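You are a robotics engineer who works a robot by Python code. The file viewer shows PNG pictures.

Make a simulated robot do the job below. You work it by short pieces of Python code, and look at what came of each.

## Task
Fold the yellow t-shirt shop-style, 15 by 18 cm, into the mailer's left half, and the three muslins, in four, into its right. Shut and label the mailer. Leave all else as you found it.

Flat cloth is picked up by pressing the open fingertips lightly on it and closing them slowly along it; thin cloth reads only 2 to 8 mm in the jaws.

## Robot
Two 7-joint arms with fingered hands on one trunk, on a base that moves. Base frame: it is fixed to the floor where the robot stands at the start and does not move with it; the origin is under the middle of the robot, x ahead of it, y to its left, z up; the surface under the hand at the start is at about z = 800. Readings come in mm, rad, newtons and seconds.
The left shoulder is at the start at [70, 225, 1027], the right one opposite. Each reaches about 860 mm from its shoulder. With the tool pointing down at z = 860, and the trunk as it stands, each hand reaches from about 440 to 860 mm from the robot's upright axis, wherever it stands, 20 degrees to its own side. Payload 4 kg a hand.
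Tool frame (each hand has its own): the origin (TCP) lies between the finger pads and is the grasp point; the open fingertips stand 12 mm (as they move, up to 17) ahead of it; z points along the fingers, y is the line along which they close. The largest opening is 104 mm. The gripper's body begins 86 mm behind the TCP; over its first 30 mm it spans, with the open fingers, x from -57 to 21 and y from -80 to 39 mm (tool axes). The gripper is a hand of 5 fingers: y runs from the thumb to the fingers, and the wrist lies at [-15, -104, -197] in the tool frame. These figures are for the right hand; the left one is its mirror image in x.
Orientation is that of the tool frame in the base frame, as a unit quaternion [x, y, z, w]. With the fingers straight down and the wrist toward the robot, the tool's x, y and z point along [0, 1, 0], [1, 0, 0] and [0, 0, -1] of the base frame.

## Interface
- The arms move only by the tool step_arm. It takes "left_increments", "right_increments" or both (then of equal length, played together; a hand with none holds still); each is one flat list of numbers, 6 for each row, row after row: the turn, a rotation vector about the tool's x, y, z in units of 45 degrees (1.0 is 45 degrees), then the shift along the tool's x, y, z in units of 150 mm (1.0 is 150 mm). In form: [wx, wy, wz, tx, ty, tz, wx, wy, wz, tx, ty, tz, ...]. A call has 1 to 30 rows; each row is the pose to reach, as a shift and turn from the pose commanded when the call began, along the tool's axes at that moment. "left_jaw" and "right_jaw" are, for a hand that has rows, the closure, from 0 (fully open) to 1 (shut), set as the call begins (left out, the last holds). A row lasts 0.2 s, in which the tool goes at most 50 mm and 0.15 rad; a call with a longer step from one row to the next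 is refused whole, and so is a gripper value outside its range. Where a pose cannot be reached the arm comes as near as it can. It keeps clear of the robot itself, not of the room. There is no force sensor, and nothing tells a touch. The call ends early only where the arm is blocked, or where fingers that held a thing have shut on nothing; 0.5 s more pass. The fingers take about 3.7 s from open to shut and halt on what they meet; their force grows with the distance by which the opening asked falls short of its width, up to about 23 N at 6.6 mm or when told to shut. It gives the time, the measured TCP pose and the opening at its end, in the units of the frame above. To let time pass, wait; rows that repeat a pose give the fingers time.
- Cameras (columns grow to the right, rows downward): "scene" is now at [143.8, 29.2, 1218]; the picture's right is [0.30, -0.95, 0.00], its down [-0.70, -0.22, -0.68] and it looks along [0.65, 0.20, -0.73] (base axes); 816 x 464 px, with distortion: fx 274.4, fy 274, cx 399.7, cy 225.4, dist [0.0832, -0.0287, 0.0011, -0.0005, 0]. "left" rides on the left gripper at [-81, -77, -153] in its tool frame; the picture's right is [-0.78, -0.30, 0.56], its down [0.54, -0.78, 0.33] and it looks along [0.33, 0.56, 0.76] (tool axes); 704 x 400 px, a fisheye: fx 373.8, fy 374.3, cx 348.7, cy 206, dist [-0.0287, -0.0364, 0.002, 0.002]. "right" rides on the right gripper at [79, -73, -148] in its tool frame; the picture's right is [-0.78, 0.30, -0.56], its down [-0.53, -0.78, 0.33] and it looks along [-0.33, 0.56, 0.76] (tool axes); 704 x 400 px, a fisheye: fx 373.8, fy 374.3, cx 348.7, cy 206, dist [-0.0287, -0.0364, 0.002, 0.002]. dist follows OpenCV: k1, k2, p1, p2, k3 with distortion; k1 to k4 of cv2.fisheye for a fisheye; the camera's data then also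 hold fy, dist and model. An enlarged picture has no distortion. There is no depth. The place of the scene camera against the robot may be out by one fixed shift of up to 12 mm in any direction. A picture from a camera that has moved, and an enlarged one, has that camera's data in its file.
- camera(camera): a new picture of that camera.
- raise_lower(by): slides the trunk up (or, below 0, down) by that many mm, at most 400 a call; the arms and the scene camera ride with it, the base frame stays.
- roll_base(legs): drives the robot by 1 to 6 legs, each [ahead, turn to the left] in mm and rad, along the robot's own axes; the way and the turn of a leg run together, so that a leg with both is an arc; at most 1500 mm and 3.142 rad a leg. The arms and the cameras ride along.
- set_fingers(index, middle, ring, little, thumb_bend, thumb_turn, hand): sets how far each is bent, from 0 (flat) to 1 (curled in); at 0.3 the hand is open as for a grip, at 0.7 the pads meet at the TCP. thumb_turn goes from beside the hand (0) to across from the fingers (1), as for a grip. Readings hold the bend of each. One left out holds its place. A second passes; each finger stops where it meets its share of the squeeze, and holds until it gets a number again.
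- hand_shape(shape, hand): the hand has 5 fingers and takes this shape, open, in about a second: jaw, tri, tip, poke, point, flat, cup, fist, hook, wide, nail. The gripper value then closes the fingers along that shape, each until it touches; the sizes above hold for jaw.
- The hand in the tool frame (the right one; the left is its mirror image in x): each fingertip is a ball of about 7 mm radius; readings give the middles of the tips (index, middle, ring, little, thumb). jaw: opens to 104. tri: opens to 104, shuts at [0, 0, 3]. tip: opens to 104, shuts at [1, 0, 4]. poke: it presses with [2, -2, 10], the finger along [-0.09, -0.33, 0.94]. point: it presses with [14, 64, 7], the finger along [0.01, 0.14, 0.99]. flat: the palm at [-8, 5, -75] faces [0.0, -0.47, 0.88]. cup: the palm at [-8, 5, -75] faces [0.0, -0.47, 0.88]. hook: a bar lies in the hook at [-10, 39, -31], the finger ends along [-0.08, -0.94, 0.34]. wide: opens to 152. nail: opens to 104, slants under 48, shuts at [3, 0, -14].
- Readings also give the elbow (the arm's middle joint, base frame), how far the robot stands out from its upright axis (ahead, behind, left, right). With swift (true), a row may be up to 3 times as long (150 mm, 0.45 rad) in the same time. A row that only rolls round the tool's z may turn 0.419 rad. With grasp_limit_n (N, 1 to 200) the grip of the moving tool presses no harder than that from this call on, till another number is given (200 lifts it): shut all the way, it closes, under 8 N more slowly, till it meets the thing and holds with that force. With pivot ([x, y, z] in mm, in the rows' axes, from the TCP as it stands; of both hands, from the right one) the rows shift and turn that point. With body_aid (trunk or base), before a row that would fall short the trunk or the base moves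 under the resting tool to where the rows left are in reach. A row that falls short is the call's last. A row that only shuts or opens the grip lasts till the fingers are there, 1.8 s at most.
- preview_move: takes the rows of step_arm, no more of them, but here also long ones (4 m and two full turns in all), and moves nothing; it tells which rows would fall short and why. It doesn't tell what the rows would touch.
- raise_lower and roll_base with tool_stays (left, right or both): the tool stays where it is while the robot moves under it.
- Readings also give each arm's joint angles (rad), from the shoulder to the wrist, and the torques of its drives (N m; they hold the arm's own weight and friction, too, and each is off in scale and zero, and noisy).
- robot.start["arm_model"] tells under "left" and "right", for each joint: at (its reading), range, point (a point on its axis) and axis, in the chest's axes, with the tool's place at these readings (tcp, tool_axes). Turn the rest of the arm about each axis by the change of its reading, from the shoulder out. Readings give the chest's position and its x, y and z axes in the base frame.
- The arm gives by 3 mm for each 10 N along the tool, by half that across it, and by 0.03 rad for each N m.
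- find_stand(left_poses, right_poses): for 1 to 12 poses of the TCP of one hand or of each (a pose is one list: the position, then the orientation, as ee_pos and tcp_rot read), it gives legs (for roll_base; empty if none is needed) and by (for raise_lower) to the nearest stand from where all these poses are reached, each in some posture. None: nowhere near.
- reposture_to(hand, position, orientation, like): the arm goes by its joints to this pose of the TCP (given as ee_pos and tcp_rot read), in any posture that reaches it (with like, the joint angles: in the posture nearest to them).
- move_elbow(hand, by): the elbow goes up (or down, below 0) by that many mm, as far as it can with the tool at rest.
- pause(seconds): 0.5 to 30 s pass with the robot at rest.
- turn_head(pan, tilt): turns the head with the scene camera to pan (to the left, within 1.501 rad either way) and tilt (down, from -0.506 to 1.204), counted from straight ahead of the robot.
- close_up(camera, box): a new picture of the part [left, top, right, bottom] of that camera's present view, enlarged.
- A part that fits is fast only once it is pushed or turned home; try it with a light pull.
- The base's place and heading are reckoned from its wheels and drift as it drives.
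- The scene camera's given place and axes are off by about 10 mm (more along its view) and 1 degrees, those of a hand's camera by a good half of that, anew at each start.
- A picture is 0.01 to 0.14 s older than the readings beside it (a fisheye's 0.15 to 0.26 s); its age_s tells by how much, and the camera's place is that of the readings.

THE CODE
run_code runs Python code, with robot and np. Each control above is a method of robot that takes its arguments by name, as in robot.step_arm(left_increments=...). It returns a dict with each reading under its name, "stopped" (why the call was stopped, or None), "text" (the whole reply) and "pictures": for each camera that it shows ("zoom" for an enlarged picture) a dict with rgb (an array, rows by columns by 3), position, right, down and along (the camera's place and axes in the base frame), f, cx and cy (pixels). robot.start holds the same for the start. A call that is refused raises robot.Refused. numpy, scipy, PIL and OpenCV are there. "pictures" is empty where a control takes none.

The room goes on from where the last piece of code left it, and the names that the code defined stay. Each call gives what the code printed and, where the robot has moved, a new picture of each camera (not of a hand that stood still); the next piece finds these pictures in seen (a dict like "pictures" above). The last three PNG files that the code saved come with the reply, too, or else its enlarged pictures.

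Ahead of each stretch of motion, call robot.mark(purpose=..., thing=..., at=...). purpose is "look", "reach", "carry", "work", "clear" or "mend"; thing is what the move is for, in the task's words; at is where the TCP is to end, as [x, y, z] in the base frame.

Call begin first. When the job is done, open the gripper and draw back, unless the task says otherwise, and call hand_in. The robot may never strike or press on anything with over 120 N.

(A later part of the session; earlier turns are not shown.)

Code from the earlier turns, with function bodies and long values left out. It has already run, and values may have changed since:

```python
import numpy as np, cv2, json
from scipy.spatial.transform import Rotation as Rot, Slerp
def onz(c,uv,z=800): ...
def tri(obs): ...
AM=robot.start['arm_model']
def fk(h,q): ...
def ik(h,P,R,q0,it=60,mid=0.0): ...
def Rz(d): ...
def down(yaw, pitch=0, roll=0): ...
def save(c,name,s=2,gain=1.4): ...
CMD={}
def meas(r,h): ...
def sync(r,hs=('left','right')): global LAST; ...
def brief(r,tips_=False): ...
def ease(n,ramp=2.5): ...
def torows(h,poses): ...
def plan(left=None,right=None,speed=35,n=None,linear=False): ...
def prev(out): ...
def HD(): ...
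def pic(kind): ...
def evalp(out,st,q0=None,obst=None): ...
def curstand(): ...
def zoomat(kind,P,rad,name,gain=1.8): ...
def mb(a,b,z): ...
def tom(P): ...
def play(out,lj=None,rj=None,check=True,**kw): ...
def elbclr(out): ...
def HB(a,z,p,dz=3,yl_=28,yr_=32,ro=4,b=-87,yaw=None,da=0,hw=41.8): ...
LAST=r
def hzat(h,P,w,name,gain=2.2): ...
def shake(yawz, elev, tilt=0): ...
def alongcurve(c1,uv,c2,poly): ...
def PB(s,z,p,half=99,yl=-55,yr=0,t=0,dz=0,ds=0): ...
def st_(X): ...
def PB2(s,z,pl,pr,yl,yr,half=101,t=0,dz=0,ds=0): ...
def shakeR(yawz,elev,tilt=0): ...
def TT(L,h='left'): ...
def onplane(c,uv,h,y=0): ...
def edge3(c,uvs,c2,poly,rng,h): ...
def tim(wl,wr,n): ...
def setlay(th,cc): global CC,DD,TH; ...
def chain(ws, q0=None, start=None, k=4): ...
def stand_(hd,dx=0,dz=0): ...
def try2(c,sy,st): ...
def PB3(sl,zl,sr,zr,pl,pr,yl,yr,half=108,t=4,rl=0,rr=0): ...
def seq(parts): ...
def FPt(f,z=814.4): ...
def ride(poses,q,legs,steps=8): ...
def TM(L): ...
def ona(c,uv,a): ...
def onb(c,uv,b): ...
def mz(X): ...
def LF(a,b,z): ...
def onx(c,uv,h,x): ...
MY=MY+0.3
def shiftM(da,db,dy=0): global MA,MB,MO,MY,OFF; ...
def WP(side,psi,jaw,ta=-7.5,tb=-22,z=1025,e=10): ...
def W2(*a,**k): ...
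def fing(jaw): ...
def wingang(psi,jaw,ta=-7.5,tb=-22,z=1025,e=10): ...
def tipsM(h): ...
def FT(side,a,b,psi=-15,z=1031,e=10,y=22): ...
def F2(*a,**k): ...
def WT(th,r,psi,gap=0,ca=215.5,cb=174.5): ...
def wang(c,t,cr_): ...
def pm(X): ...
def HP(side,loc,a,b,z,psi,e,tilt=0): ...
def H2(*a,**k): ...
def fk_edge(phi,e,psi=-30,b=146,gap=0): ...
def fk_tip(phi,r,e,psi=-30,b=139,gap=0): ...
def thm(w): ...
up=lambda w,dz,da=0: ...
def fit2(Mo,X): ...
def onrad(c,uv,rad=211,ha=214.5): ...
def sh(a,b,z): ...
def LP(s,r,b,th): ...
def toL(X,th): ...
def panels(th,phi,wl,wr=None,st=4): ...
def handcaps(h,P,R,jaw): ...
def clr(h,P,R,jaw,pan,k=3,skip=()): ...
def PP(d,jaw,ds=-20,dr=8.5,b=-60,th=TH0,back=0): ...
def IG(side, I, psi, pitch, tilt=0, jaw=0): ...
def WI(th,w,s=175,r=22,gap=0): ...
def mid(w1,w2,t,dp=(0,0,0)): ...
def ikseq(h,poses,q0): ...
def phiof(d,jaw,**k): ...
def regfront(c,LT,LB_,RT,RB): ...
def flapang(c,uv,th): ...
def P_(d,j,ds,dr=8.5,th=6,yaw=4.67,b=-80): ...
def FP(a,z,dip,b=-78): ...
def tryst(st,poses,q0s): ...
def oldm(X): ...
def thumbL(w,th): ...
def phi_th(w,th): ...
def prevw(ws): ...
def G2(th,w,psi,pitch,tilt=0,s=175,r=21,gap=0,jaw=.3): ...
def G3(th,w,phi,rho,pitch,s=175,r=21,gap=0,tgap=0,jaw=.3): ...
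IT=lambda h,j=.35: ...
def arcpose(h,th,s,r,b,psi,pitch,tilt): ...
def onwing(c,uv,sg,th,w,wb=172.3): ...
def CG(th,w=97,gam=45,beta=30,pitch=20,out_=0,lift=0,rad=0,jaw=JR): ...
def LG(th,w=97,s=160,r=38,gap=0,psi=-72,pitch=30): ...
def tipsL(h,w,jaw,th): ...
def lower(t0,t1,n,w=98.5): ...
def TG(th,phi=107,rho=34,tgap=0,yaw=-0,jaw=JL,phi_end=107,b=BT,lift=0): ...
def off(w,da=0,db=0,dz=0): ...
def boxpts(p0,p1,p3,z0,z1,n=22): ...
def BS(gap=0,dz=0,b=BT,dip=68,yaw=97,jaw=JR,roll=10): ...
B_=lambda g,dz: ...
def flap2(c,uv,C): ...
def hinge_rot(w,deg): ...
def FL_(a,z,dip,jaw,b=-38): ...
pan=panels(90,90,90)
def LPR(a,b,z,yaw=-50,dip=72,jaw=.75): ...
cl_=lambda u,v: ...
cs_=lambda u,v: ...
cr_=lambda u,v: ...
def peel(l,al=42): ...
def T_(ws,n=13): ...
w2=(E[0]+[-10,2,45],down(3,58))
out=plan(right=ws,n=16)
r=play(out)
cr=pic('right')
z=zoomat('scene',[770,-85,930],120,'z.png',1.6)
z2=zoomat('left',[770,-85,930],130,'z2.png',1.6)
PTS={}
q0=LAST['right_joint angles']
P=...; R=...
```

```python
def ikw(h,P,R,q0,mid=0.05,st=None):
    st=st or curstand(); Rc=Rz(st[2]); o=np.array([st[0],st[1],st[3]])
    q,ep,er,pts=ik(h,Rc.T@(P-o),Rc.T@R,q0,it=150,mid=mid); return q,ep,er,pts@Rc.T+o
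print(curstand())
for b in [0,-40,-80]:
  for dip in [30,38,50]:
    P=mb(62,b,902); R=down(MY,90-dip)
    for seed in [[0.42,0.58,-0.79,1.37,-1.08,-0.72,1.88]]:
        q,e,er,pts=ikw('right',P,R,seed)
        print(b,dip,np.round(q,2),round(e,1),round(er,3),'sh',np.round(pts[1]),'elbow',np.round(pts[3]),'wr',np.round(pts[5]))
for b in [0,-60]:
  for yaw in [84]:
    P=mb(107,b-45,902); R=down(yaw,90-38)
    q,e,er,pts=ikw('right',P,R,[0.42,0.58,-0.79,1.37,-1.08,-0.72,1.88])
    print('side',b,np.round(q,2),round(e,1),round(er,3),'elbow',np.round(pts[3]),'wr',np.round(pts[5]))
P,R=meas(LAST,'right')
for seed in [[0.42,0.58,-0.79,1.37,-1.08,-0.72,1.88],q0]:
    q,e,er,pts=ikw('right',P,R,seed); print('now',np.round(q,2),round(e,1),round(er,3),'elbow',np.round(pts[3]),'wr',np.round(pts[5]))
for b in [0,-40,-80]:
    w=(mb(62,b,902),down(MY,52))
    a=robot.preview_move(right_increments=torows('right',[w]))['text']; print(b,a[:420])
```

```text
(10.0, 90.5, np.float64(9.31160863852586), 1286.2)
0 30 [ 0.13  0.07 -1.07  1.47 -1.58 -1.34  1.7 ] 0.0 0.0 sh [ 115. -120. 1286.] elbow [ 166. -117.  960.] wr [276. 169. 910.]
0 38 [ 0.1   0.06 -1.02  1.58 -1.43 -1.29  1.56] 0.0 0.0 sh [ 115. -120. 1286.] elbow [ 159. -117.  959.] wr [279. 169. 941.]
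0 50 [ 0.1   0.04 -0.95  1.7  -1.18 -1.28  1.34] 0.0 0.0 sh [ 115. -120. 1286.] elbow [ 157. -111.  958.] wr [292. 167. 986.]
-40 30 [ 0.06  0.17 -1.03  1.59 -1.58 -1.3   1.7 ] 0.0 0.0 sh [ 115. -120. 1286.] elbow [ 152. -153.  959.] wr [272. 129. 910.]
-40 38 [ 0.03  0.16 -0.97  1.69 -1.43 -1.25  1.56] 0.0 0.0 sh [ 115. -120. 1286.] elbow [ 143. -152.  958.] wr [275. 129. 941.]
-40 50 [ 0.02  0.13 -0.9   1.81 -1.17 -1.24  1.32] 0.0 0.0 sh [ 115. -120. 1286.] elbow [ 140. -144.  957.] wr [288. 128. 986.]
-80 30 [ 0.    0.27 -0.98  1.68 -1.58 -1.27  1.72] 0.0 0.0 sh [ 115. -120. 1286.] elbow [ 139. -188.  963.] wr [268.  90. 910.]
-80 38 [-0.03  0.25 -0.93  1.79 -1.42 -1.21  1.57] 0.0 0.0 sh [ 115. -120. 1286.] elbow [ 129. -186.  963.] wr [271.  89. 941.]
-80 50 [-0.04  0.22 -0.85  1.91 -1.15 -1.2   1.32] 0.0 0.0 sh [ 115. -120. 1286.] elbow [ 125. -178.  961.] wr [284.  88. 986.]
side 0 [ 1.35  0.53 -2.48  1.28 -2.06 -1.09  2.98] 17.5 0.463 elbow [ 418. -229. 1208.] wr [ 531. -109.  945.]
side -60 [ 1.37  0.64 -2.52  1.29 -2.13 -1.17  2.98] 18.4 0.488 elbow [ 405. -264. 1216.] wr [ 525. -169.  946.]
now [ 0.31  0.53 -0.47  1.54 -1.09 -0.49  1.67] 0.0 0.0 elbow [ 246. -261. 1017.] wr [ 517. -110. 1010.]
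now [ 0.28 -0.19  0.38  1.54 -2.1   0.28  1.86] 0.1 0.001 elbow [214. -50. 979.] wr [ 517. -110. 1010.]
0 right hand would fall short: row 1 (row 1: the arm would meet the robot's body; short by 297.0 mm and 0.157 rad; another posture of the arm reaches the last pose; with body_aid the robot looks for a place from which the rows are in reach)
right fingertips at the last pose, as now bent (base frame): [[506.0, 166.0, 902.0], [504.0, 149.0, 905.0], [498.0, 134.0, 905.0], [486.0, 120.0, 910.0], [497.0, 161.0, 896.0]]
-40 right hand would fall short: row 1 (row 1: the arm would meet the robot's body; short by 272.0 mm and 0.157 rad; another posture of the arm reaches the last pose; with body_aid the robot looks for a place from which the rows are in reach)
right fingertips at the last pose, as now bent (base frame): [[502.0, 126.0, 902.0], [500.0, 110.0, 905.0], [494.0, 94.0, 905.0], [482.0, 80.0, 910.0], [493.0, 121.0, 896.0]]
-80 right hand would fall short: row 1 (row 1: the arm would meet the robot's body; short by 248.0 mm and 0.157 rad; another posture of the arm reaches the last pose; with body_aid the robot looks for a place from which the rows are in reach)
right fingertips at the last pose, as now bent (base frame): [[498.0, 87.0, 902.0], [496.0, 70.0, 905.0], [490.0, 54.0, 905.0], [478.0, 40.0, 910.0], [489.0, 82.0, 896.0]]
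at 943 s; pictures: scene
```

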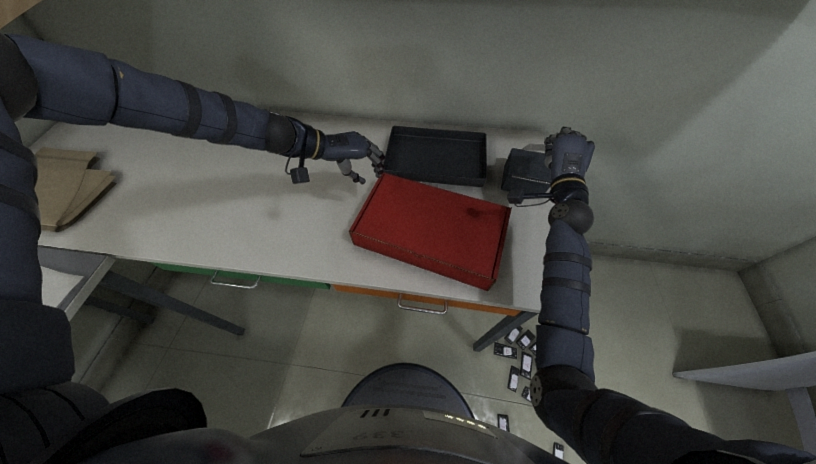

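```python
LAB=np.array([[37.5,0,-12],[-37.5,0,-12],[36,-30,100],[-39,-27,101]])
def fkw(h,q):
    st=curstand(); Rc=Rz(st[2]); o=np.array([st[0],st[1],st[3]]); p,R,pts,ax=fk(h,q); return Rc@p+o,Rc@R,pts@Rc.T+o
BL=-10
A0=(mb(92,BL,995),down(MY,90-34))
qT,e,er,pts=ikw('right',*A0,[0.3,0.45,-1.1,1.6,-1.3,-1.1,1.6],mid=0)
print(np.round(qT,2),e,er,np.round(pts[3]))
qa=np.array(LAST['right_joint angles'])
for t in np.linspace(0,1,9):
    p,R,pts=fkw('right',qa*(1-t)+qT*t)
    print(round(t,2),np.round(p),'z',np.round(R[:,2],2),'x',np.round(R[:,0],2),'far',np.round(p+R@LAB[2]),np.round(p+R@LAB[3]),'elb',np.round(pts[3]),'wr',np.round(pts[5]))
print(np.round(A0[0]+LAB@A0[1].T)); print([np.round(tom(x)) for x in A0[0]+LAB@A0[1].T])
print(tipsM('left'))
```

```text
[ 0.25  0.14 -1.06  1.8  -1.29 -1.37  1.36] 0.03813652787072577 7.127949983742802e-05 [ 209. -135.  970.]
0.0 [739. -82. 995.] z [ 0.85  0.05 -0.53] x [-0.06  1.    0.  ] far [806. -43. 916.] [ 812. -117.  918.] elb [ 209. -103.  970.] wr [ 517. -110. 1010.]
0.12 [ 734.  -31. 1049.] z [ 0.93  0.08 -0.36] x [-0.09  1.   -0.02] far [813.  11. 984.] [821. -64. 988.] elb [ 211. -107.  970.] wr [ 514.  -66. 1023.]
0.25 [ 717.   12. 1090.] z [ 0.97  0.09 -0.22] x [-0.09  1.   -0.  ] far [ 804.   56. 1038.] [ 812.  -18. 1041.] elb [ 212. -110.  970.] wr [ 503.  -23. 1033.]
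0.38 [ 693.   47. 1115.] z [ 0.99  0.08 -0.14] x [-0.08  1.    0.04] far [ 785.   92. 1073.] [ 792.   18. 1073.] elb [ 212. -113.  970.] wr [ 485.   19. 1038.]
0.5 [ 667.   75. 1122.] z [ 0.99  0.06 -0.11] x [-0.05  0.99  0.09] far [ 761.  120. 1084.] [ 766.   45. 1081.] elb [ 212. -117.  970.] wr [ 460.   57. 1040.]
0.62 [ 640.   98. 1112.] z [ 0.99  0.03 -0.16] x [-0.01  0.99  0.13] far [ 733.  141. 1072.] [ 736.   67. 1065.] elb [ 212. -121.  970.] wr [ 429.   91. 1038.]
0.75 [ 610.  119. 1085.] z [ 0.97  0.   -0.26] x [0.04 0.99 0.14] far [ 700.  159. 1036.] [ 699.   84. 1028.] elb [ 211. -125.  970.] wr [ 392.  119. 1034.]
0.88 [ 574.  135. 1045.] z [ 0.92 -0.04 -0.4 ] x [0.08 0.99 0.1 ] far [656. 171. 981.] [652.  97. 976.] elb [ 210. -130.  970.] wr [ 351.  141. 1027.]
1.0 [528. 147. 995.] z [ 0.82 -0.09 -0.56] x [ 0.11  0.99 -0.  ] far [598. 176. 914.] [592. 101. 916.] elb [ 209. -135.  970.] wr [ 306.  156. 1019.]
[[ 522.  185. 1002.]
 [ 514.  111. 1002.]
 [ 598.  176.  914.]
 [ 592.  101.  916.]]
[array([82., 27.]), array([ 82., -48.]), array([158.,  26.]), array([161., -49.])]
[[114.7 144.  975.3]
 [126.6 155.  974.9]
 [138.6 165.4 977.3]
 [149.8 176.5 990.9]
 [ 93.7 178.5 963.6]]
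at 943 s; pictures: none, as the robot has not moved
```

```python
def nullwalk(h,P,R,q,steps,dirn):
    st=curstand(); Rc=Rz(st[2]); o=np.array([st[0],st[1],st[3]]); res=[]; prevn=None
    for s in range(steps):
        p,Rr,pts,axs=fk(h,q); J=np.r_[np.cross(axs,p-pts).T/300,axs.T]; n=np.linalg.svd(J)[2][-1]
        if prevn is None: n=n*np.sign(n[1])*dirn
        elif n@prevn<0: n=-n
        prevn=n; q,e,er,pts=ik(h,Rc.T@(P-o),Rc.T@R,q+0.12*n); res.append((q.copy(),pts@Rc.T+o))
    return res
for q,W in nullwalk('right',*A0,qT,8,1):
    seg=np.linspace(W[3],W[5],20); dd=np.linalg.norm(seg[:,:2]-[10,90.5],axis=1).min()
    print(np.round(q,2),np.round(W[3]),round(dd))
```

```text
[ 0.3   0.17 -1.11  1.8  -1.25 -1.43  1.37] [ 225. -141.  975.] 268
[ 0.35  0.19 -1.17  1.8  -1.21 -1.48  1.39] [ 240. -145.  981.] 275
[ 0.39  0.21 -1.22  1.8  -1.17 -1.53  1.41] [ 253. -149.  987.] 281
[ 0.44  0.22 -1.27  1.8  -1.13 -1.57  1.43] [ 266. -151.  994.] 285
[ 0.48  0.24 -1.32  1.8  -1.1  -1.61  1.45] [ 278. -153. 1000.] 289
[ 0.52  0.25 -1.36  1.8  -1.07 -1.65  1.47] [ 288. -154. 1007.] 292
[ 0.56  0.25 -1.4   1.8  -1.04 -1.68  1.49] [ 298. -155. 1013.] 294
[ 0.57  0.25 -1.41  1.8  -1.03 -1.69  1.5 ] [ 301. -155. 1015.] 295
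at 943 s; pictures: none, as the robot has not moved
```

```python
like=[0.39,0.21,-1.22,1.8,-1.17,-1.53,1.41]
for t in np.linspace(0,1,5):
    p,R,pts=fkw('right',qa*(1-t)+np.array(like)*t); print(np.round(p),np.round(p+R@LAB[2]))
robot.mark(purpose='carry',thing='label',at=[float(x) for x in A0[0]])
r=robot.reposture_to(hand='right',position=[float(x) for x in A0[0]],orientation=[float(x) for x in Rot.from_matrix(A0[1]).as_quat()],like=like)
sync(r,('right',)); brief(r)
cr=pic('right'); save(cr,'r.png',1.6,1.5)
z=zoomat('scene',mb(107,0,900),200,'z.png',1.5)
z2=zoomat('left',mb(120,-10,930),120,'z2.png',1.6)
```

```text
[739. -82. 995.] [806. -43. 916.]
[ 719.   23. 1115.] [ 807.   70. 1069.]
[ 666.   90. 1152.] [ 760.  140. 1123.]
[ 609.  133. 1103.] [ 700.  178. 1059.]
[527. 146. 993.] [596. 174. 911.]
Traceback (most recent call last):
  File "code461", line 5, in <module>
    r=robot.reposture_to(hand='right',position=[float(x) for x in A0[0]],orientation=[float(x) for x in Rot.from_matrix(A0[1]).as_quat()],like=like)
Refused: it found no way there; nothing moved
at 943 s; pictures: scene
```

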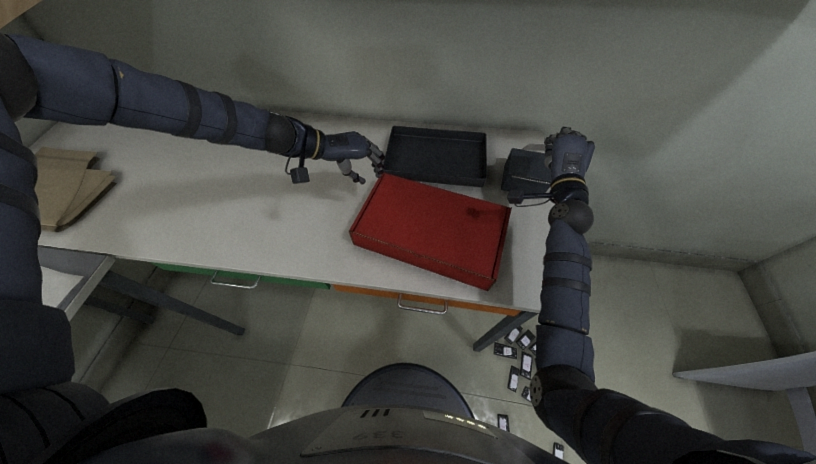

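```python
A1=(np.array([660,-10,1015.]),down(MY+4,90-34))
q1,e,er,W=ikw('right',*A1,[0.31,0.53,-0.7,1.7,-1.09,-0.8,1.6],mid=0); print(np.round(q1,2),np.round(W[3]))
for q,W in nullwalk('right',*A1,q1,4,1): print(np.round(q,2),np.round(W[3]))
for t in np.linspace(0,1,7):
    p,R,pts=fkw('right',qa*(1-t)+q1*t); print(np.round(p),np.round(p+R@LAB[2]),np.round(pts[3]))
```

```text
[ 0.28  0.5  -0.68  1.84 -0.95 -0.93  1.42] [ 236. -251. 1007.]
[ 0.33  0.55 -0.75  1.84 -0.93 -0.98  1.46] [ 247. -261. 1018.]
[ 0.38  0.59 -0.82  1.84 -0.91 -1.03  1.51] [ 258. -270. 1028.]
[ 0.43  0.62 -0.9   1.84 -0.89 -1.08  1.55] [ 269. -278. 1040.]
[ 0.48  0.66 -0.97  1.84 -0.87 -1.12  1.59] [ 280. -284. 1051.]
[739. -82. 995.] [806. -43. 916.] [ 209. -103.  970.]
[ 738.  -58. 1063.] [ 818.  -16. 1000.] [ 216. -128.  972.]
[ 726.  -39. 1107.] [ 814.    5. 1057.] [ 222. -153.  975.]
[ 713.  -26. 1125.] [ 803.   19. 1079.] [ 227. -178.  980.]
[ 700.  -18. 1114.] [ 789.   26. 1065.] [ 231. -202.  988.]
[ 685.  -11. 1076.] [ 767.   29. 1014.] [ 234. -227.  997.]
[ 660.  -10. 1015.] [727.  24. 934.] [ 236. -251. 1007.]
at 943 s; pictures: none, as the robot has not moved
```

```python
like=[0.38,0.59,-0.82,1.84,-0.91,-1.03,1.51]
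robot.mark(purpose='carry',thing='label',at=[float(x) for x in A1[0]])
r=robot.reposture_to(hand='right',position=[float(x) for x in A1[0]],orientation=[float(x) for x in Rot.from_matrix(A1[1]).as_quat()],like=like)
sync(r,('right',)); brief(r)
cr=pic('right'); save(cr,'r.png',1.6,1.5)
z2=zoomat('left',A1[0]+[35,0,-40],110,'z2.png',1.6)
```

```text
Traceback (most recent call last):
  File "code463", line 3, in <module>
    r=robot.reposture_to(hand='right',position=[float(x) for x in A1[0]],orientation=[float(x) for x in Rot.from_matrix(A1[1]).as_quat()],like=like)
Refused: it found no way there; nothing moved
at 943 s; pictures: scene
```

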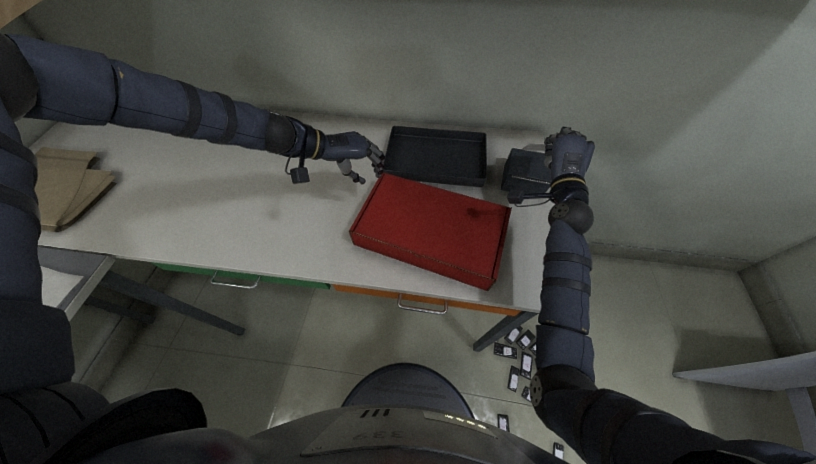

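```python
def jpath(qa,qb,n): 
    L=[fkw('right',qa*(1-t)+qb*t)[:2] for t in np.linspace(0,1,n+1)]
    dP=CMD['right'][0]-L[0][0]
    return [(p+dP*(1-i/n),R) for i,(p,R) in enumerate(L)][1:]
def pv(ps): return robot.preview_move(right_increments=torows('right',ps))['text'].split('\n')[0][:330]
print(pv(jpath(qa,np.array(like),16)))
print(pv(jpath(qa,np.array([0.39,0.21,-1.22,1.8,-1.17,-1.53,1.41]),20)))
print(pv(jpath(qa,qT,20)))
```

```text
every row is in reach
every row is in reach
every row is in reach
at 943 s; pictures: scene
```

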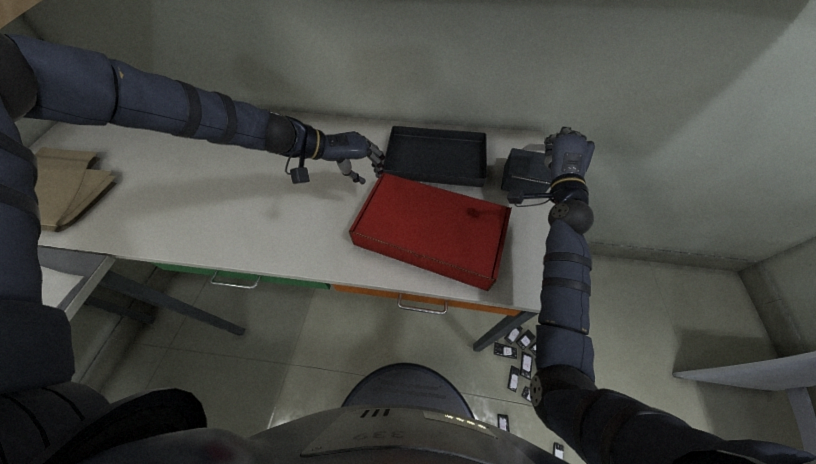

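```python
qL=np.array([0.39,0.21,-1.22,1.8,-1.17,-1.53,1.41])
def arch(k,n,Aend):
    t=ease(n); c0=CMD['right']; ps=[]
    p0,R0_,_=fkw('right',qa); p1,R1_,_=fkw('right',qL)
    for x in t:
        p,R,_=fkw('right',qa*(1-x)+qL*x); base=mid((p0,R0_),(p1,R1_),x); lin=mid(c0,Aend,x)
        dr=Rot.from_matrix(R@base[1].T).as_rotvec()
        ps.append((lin[0]+k*(p-base[0]),Rot.from_rotvec(k*dr).as_matrix()@lin[1]))
    return ps
ZL=874.7
def LAY(h,dip,fwd): return (mb(163-fwd,BL,ZL+h),down(MY,90-dip))
A0=LAY(110,32,70)
lay=[LAY(77,32,70),LAY(55,33,84),LAY(38,35,92),LAY(24,38,96)]
for k in [0,.3,.5,.7,1]:
    print(k,pv(arch(k,20,A0)+lay))
print(pan.keys())
for dip in [30,38,45,52]:
  for h in [16,20,24]:
    w=LAY(h,dip,96); print(dip,h,clr('right',*w,1,pan,2),clr('right',*w,.87,pan,2))
```

```text
0 right hand would fall short: row 5, 6, 7, 8, 9, 10, 11, 12, 13, 14, 15, 16, 17, 18, 19, 20, 21, 22, 23, 24 (row 5: the arm would meet the robot's body; short by 17.0 mm and 0.0 rad; another posture of the arm reaches the last pose; with body_aid the robot looks for a place from which the rows are in reach)
0.3 right hand would fall short: row 6, 7, 8, 9, 10, 11, 12, 13, 14, 15, 16, 17, 18, 19, 20, 21, 22, 23, 24 (row 6: the arm would meet the robot's body; short by 20.0 mm and 0.017 rad; another posture of the arm reaches the last pose; with body_aid the robot looks for a place from which the rows are in reach)
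0.5 every row is in reach
0.7 every row is in reach
1 every row is in reach
dict_keys(['lid', 'flap', 'wingL', 'wingR', 'side', 'front', 'back', 'disp', 'label', 'tray'])
30 16 [(-3.4, 'th0-lid'), (-2.5, 'th1-lid')] [(-6.9, 'th1-lid'), (-5.9, 'th2-lid')]
30 20 [(0.6, 'th0-lid'), (1.4, 'th0-flap')] [(-2.9, 'th1-lid'), (-1.9, 'th2-lid')]
30 24 [(4.6, 'th0-lid'), (5.2, 'th0-flap')] [(1.1, 'th1-lid'), (2.1, 'th2-lid')]
38 16 [(0.9, 'th1-lid'), (1.3, 'th2-lid')] [(-3.5, 'th2-lid'), (-3.4, 'thtip-lid')]
38 20 [(4.9, 'th1-lid'), (5.3, 'th2-lid')] [(0.5, 'th2-lid'), (0.6, 'thtip-lid')]
38 24 [(8.9, 'th1-lid'), (9.3, 'th2-lid')] [(4.5, 'th2-lid'), (4.6, 'thtip-lid')]
45 16 [(2.3, 'thtip-lid'), (2.7, 'th2-lid')] [(-2.5, 'thtip-lid'), (-1.6, 'th2-lid')]
45 20 [(6.3, 'thtip-lid'), (6.7, 'th2-lid')] [(1.5, 'thtip-lid'), (2.4, 'th2-lid')]
45 24 [(10.3, 'thtip-lid'), (10.7, 'th2-lid')] [(5.5, 'thtip-lid'), (6.4, 'th2-lid')]
52 16 [(2.8, 'thtip-lid'), (4.2, 'th2-lid')] [(-1.1, 'thtip-lid'), (0.7, 'th2-lid')]
52 20 [(6.8, 'thtip-lid'), (8.2, 'th2-lid')] [(2.8, 'thtip-lid'), (4.6, 'th2-lid')]
52 24 [(10.8, 'thtip-lid'), (12.2, 'th2-lid')] [(6.7, 'thtip-lid'), (8.6, 'th2-lid')]
at 943 s; pictures: scene
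```

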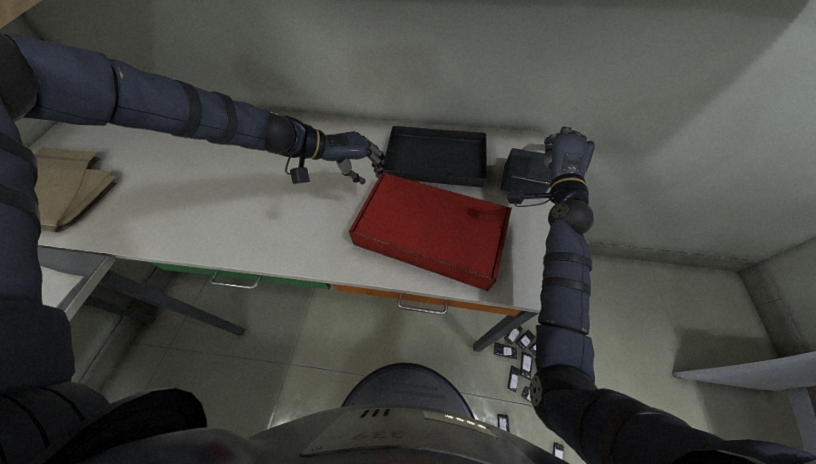

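```python
ps=arch(.7,20,A0)
q=[CMD['right']]+ps
print(max(np.linalg.norm(a[0]-b[0]) for a,b in zip(q[:-1],q[1:])),max(np.linalg.norm(Rot.from_matrix(a[1].T@b[1]).as_rotvec()) for a,b in zip(q[:-1],q[1:])))
robot.mark(purpose='carry',thing='label',at=[float(x) for x in A0[0]])
r=play({'right':ps})
cr=pic('right'); save(cr,'r.png',1.6,1.5)
z=zoomat('scene',mb(107,0,880),170,'z.png',1.5)
z2=zoomat('left',mb(120,-10,930),100,'z2.png',1.6)
```

```text
30.992351002638472 0.07385664434151916
t=947.8 stopped=None base=[11.3, 88.6, 0.161] chest z=1286.2
 left: [560.6 318.2 972.4] err [ 0.9 -0.4  0.1] rot err 0.4 w=25.5 q=[ 1.83  0.63 -2.54  1.53  0.57  0.41  1.02] elbow=[277.0, 550.0, 1341.0]
 right: [528.2 147.9 984.3] err [-1.   1.  -0.4] rot err 0.3 w=0.0 q=[ 0.06  0.02 -0.86  1.75 -1.52 -1.13  1.39] elbow=[146.0, -108.0, 957.0]
  >> right joints allow a turn about the tool's z of: [0.349, -5.236]
at 948 s; pictures: scene, right, r.png, z.png, z2.png
```

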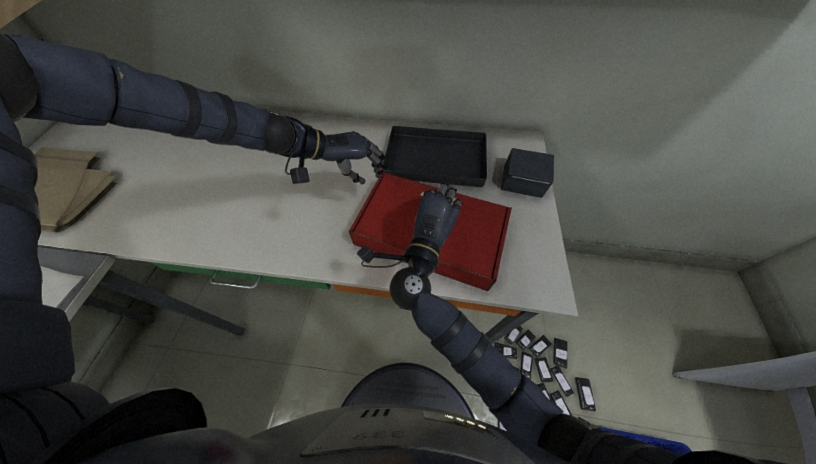

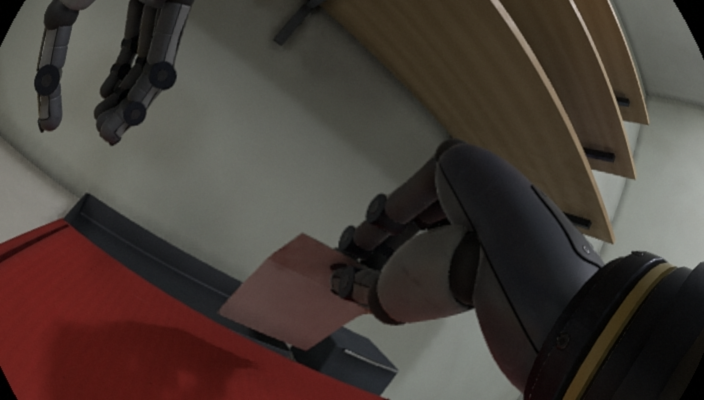

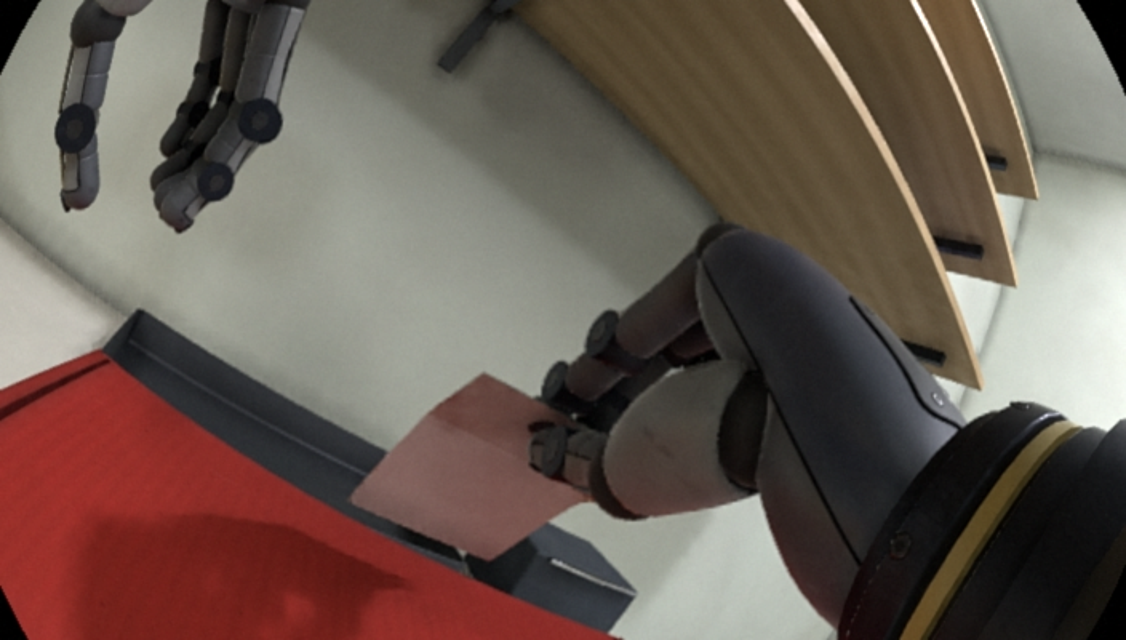

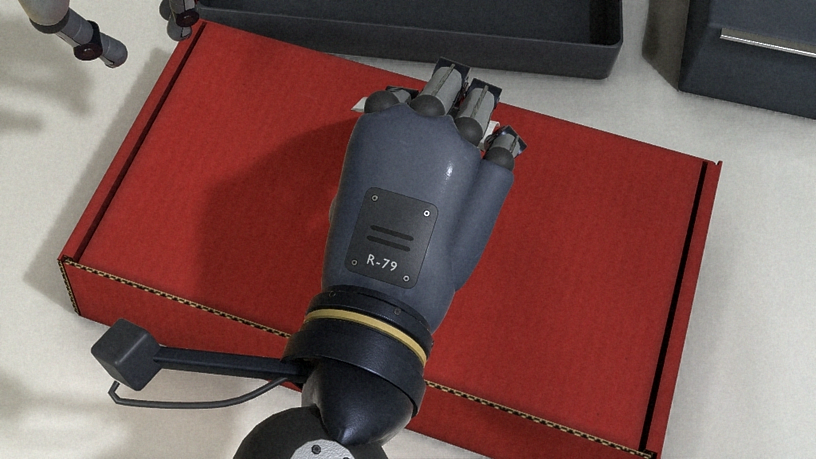

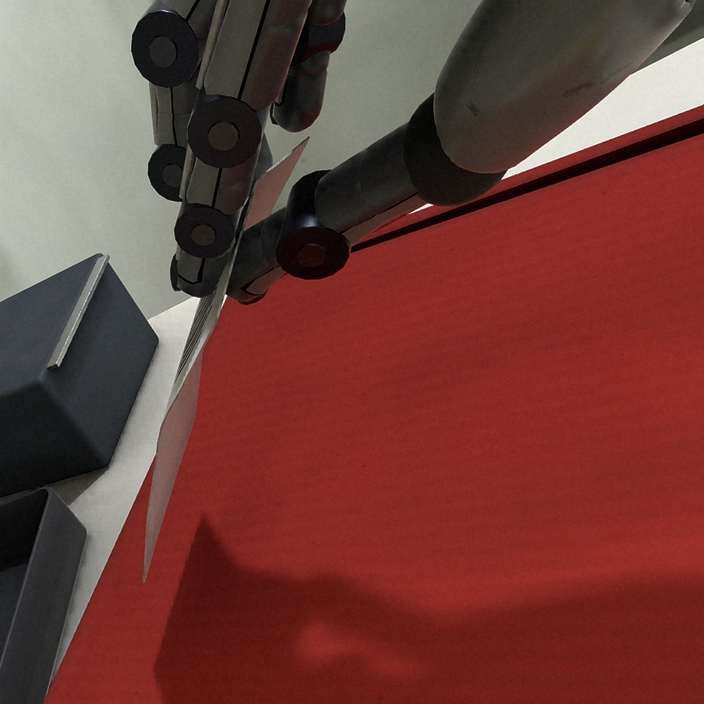

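```python
o=TM([('fl',[(cr,(219,312.5)),(z2,(145,582))]),('fr',[(cr,(306.5,350)),(z2,(203,352))])])
for uv in [(62,258),(203,18),(721,162),(655,452)]:
    X=onz(z,uv,ZL); X=np.array(X).reshape(-1)[:3]; print(uv,np.round(tom(X),1))
```

```text
fl mb [157.   28.3] z 904.8 xy [597. 178.] [1.9 1.9]
fr mb [146.6 -44. ] z 923.0 xy [579. 107.] [9.2 9.2]
(62, 258) [ -1.8 181.4]
(203, 18) [211.8 176.5]
(721, 162) [ 211.8 -185. ]
(655, 452) [   0.3 -182.1]
at 948 s; pictures: none, as the robot has not moved
```

```python
BL=-4
lay=[LAY(80,32,66),LAY(55,33,85),LAY(38,35,93),LAY(23,39,97)]
Lw=LPR(138,55,925)
out=plan(left=[Lw],right=lay,n=16)
print(prev(out).split('\n')[0])
obs={k:v for k,v in pan.items() if k in('lid','tray','disp')}
print(evalp(out,curstand(),obst=obs)[:2])
for a,b in [(140,15),(140,-20),(120,0)]:
    o2={'left':[LPR(a,b,881.5)],'right':[lay[-1]]}
    print(a,b,evalp(o2,curstand(),obst=obs)[:2],robot.preview_move(left_increments=torows('left',o2['left']))['text'].split('\n')[0][:200])
```

```text
every row is in reach
({'left': [0, (0.15, 3), (39, 'fing-lid')], 'right': [0, (0.43, 2), (13, 'fing-lid')]}, (64, 'fing-fing'))
140 15 ({'left': [0, (0.39, 3), (-4, 'fing-lid')], 'right': [0, (0.41, 2), (13, 'fing-lid')]}, (33, 'palm-fing')) every row is in reach
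140 -20 ({'left': [0, (0.45, 3), (-4, 'fing-lid')], 'right': [0, (0.41, 2), (13, 'fing-lid')]}, (9, 'cam-palm')) every row is in reach
120 0 ({'left': [0, (0.47, 3), (-4, 'fing-lid')], 'right': [0, (0.41, 2), (13, 'fing-lid')]}, (10, 'palm-fing')) every row is in reach
at 948 s; pictures: scene
```

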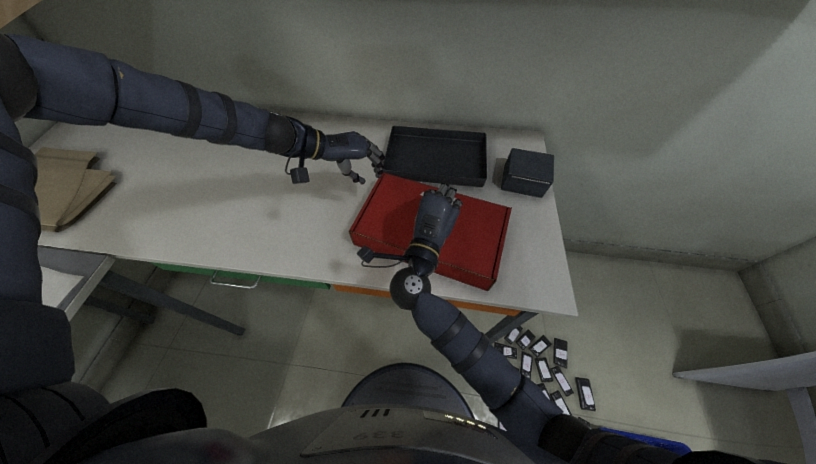

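```python
def LT(a,b,z,yaw=-70,dip=88.5):
    R=down(MY+yaw,90-dip); return (mb(a,b,z)-R@np.array([1.2,0,3.2]),R)
for yaw in [-30,-50,-70,-90]:
    for a,b in [(145,-4),(65,-4)]:
        o2={'left':[LT(a,b,881.5,yaw)],'right':[lay[-1]]}
        q,e,er,W=ikw('left',*o2['left'][0],LAST['left_joint angles'],mid=0)
        print(yaw,a,np.round(q,2),np.round(W[3]),evalp(o2,curstand(),obst=obs)[1],robot.preview_move(left_increments=torows('left',o2['left']))['text'].split('\n')[0][:160])
```

```text
-30 145 [ 1.57  0.18 -2.26  1.41  0.92 -0.35  1.06] [ 358.  420. 1273.] (16, 'cam-palm') every row is in reach
-30 65 [ 1.41  0.41 -2.03  1.75  0.62 -0.64  1.11] [ 324.  487. 1227.] (-30, 'fing-fing') every row is in reach
-50 145 [ 1.68  0.04 -2.55  1.28  0.16  0.14  1.79] [ 368.  380. 1306.] (19, 'cam-palm') every row is in reach
-50 65 [ 1.67  0.25 -2.41  1.65  0.73 -0.15  1.04] [ 350.  444. 1304.] (-32, 'fing-fing') every row is in reach
-70 145 [ 1.55  0.1  -2.35  1.08 -0.25  0.51  1.76] [ 364.  397. 1267.] (39, 'cam-palm') every row is in reach
-70 65 [ 1.72  0.14 -2.54  1.5   0.26  0.24  1.35] [ 359.  412. 1320.] (-35, 'fing-fing') every row is in reach
-90 145 [ 1.43  0.05 -2.17  0.8  -0.42  0.91  1.53] [ 364.  377. 1229.] (40, 'palm-fing') every row is in reach
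-90 65 [ 1.59  0.21 -2.32  1.32 -0.35  0.59  1.56] [ 356.  429. 1278.] (-38, 'fing-fing') every row is in reach
at 948 s; pictures: scene
```

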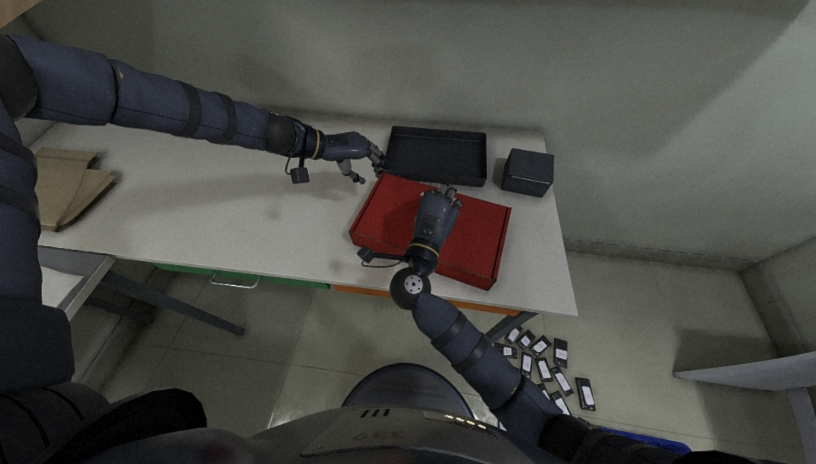

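```python
Lw=LT(147,40,930,-75)
out=plan(left=[Lw],right=lay,n=16)
print(evalp(out,curstand(),obst=obs)[:2])
robot.mark(purpose='carry',thing='label',at=[float(x) for x in lay[-1][0]])
r=play(out)
cr=pic('right'); save(cr,'r.png',1.6,1.5)
z=zoomat('scene',mb(107,0,880),110,'z.png',1.5)
z2=zoomat('left',mb(115,-4,885),70,'z2.png',1.6)
```

```text
({'left': [0, (0.14, 3), (48, 'fing-lid')], 'right': [0, (0.43, 2), (13, 'fing-lid')]}, (62, 'fing-fing'))
t=951.3 stopped=None base=[11.2, 88.6, 0.161] chest z=1286.5
 left: [586.6 190.1 932.3] err [-0.4 -0.7 -0.9] rot err 0.6 w=25.5 q=[ 1.68  0.15 -2.43  1.09 -0.09  0.67  1.59] elbow=[360.0, 413.0, 1307.0]
 right: [502.7 156.2 896.9] err [-0.3  0.4 -0.8] rot err 0.5 w=0.0 q=[ 0.    0.   -0.88  1.58 -1.53 -1.15  1.55] elbow=[127.0, -104.0, 957.0]
  >> left joints allow a turn about the tool's z of: [0.698, -0.524] | right joints allow a turn about the tool's z of: [0.349, -5.236]
at 951 s; pictures: scene, right, left, r.png, z.png, z2.png
```

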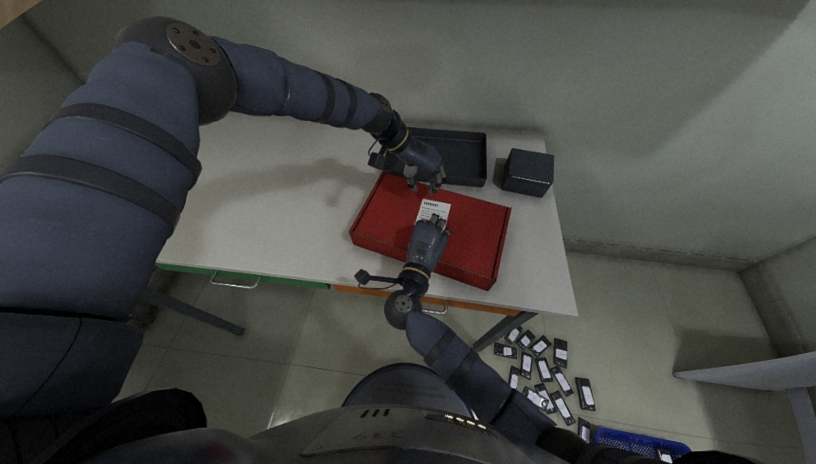

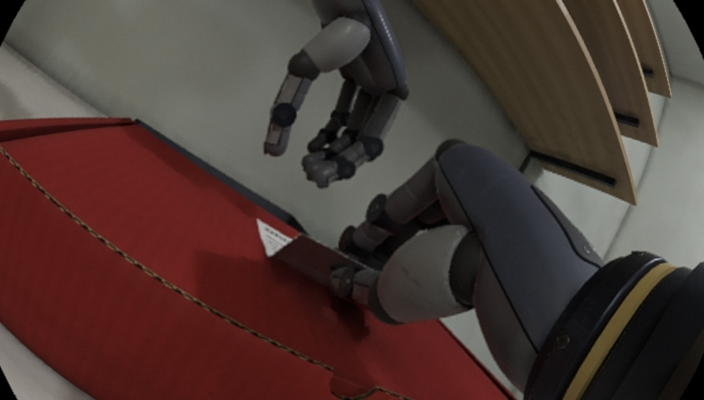

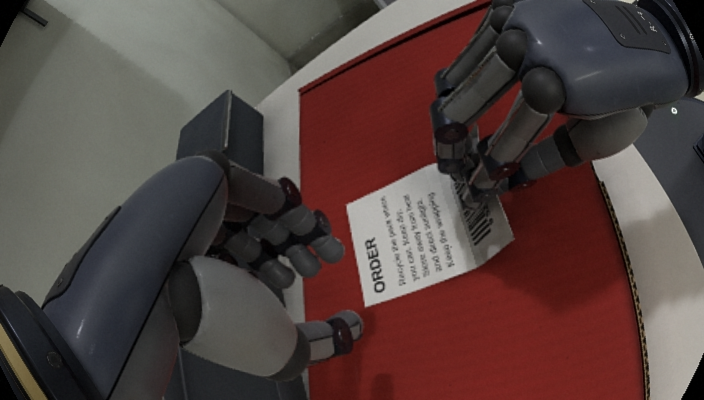

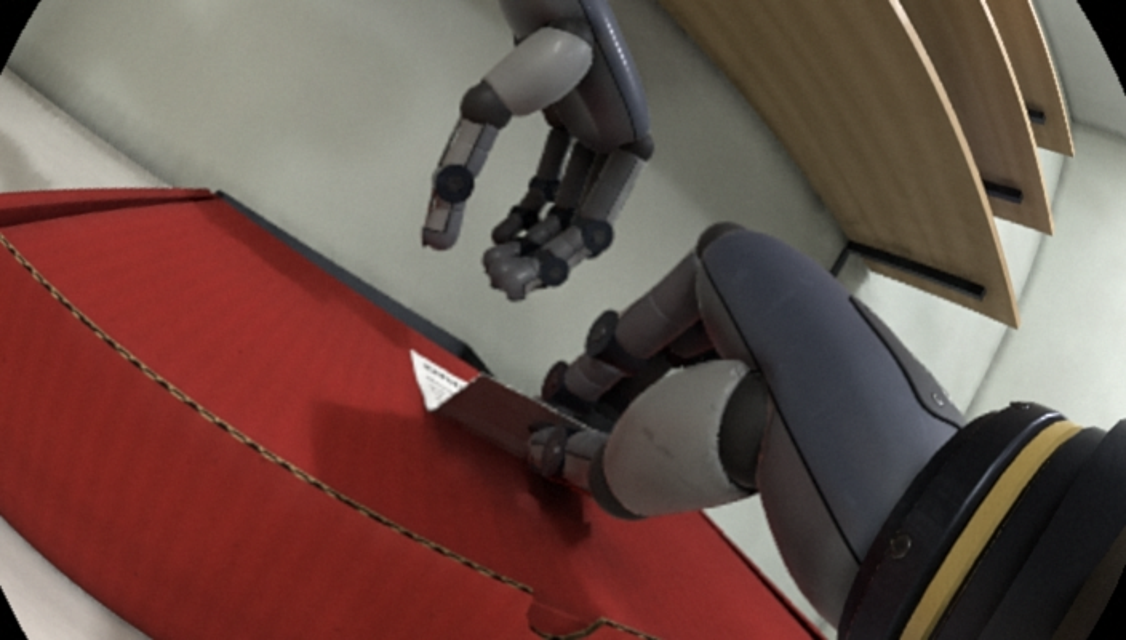

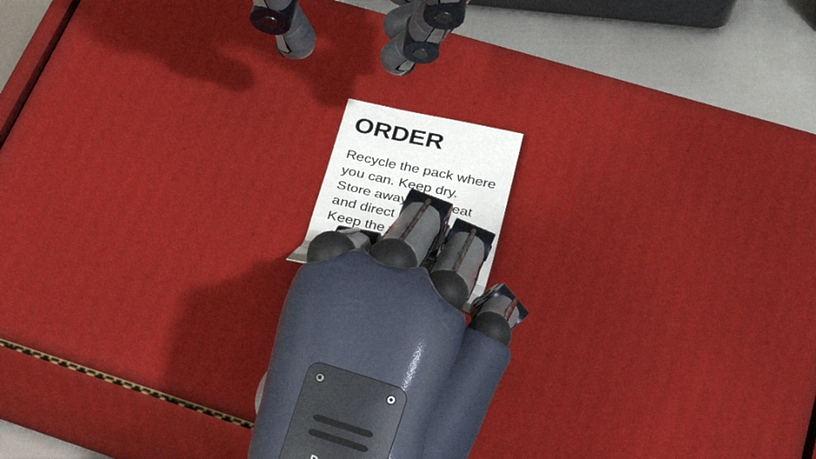

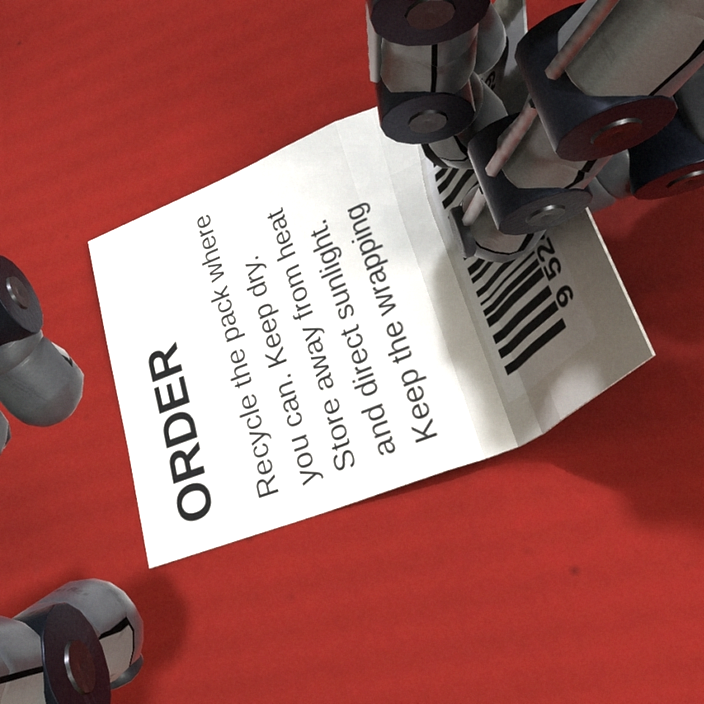

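```python
for c,uvs in ((z2,[(149,568),(88,241),(522,444)]),(z,[(347,99),(523,134)])):
    for uv in uvs: print(np.round(tom(np.array(onz(c,uv,ZL+.5)).reshape(-1)[:3]),1),end=' ')
    print()
def Fz(h,r,r0):
    q=np.array(r[h+'_joint angles']); p,R,pts,axs=fk(h,q); J=np.cross(axs,p-pts)/1000
    dt=np.array(r[h+'_joint torques'])-np.array(r0[h+'_joint torques']); return np.linalg.lstsq(J[:4],-dt[:4],rcond=None)[0].round(1)
r0=LAST
P1=LT(146,-4,879,-80)
out=plan(left=[LT(146,2,897,-80),LT(146,-4,886,-80),P1],n=12)
print(evalp({'left':out['left'],'right':[CMD['right']]*len(out['left'])},curstand(),obst=obs)[:2])
robot.mark(purpose='work',thing='label',at=[float(x) for x in P1[0]])
r=play(out); print(Fz('left',r,r0)); print(tipsM('left'))
cr=pic('right'); save(cr,'r.png',1.6,1.5)
z2=zoomat('left',mb(115,-4,885),70,'z2.png',1.6)
z3=zoomat('right',mb(140,0,885),45,'z3.png',1.6)
```

```text
[159.7  37.9] [166.6 -38.9] [83.5 31.8] 
[159.   41.1] [167.2 -35. ] 
({'left': [0, (0.31, 3), (-3, 'fing-lid')], 'right': [0, (0.41, 2), (13, 'fing-lid')]}, (42, 'palm-fing'))
t=954.2 stopped=None base=[11.2, 88.6, 0.161] chest z=1286.5
 left: [581.5 146.6 886.9] err [ 0.2 -0.6  4.7] rot err 0.5 w=29.4 q=[ 1.46  0.11 -2.16  0.93 -0.49  0.74  1.73] elbow=[362.0, 395.0, 1238.0]
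 right: [501.6 156.1 897.3] err [-1.4  0.3 -0.4] rot err 0.4 w=0.0 q=[ 0.    0.   -0.88  1.58 -1.52 -1.15  1.54] elbow=[127.0, -104.0, 957.0]
  >> left joints allow a turn about the tool's z of: [0.524, -0.524]
[ 3.4 -0.1  7. ]
[[142.9 -25.9 883.6]
 [160.1 -22.3 883.9]
 [174.4 -20.  885.8]
 [190.3 -19.9 899.2]
 [140.6  17.1 884.7]]
at 954 s; pictures: scene, left, r.png, z2.png, z3.png
```

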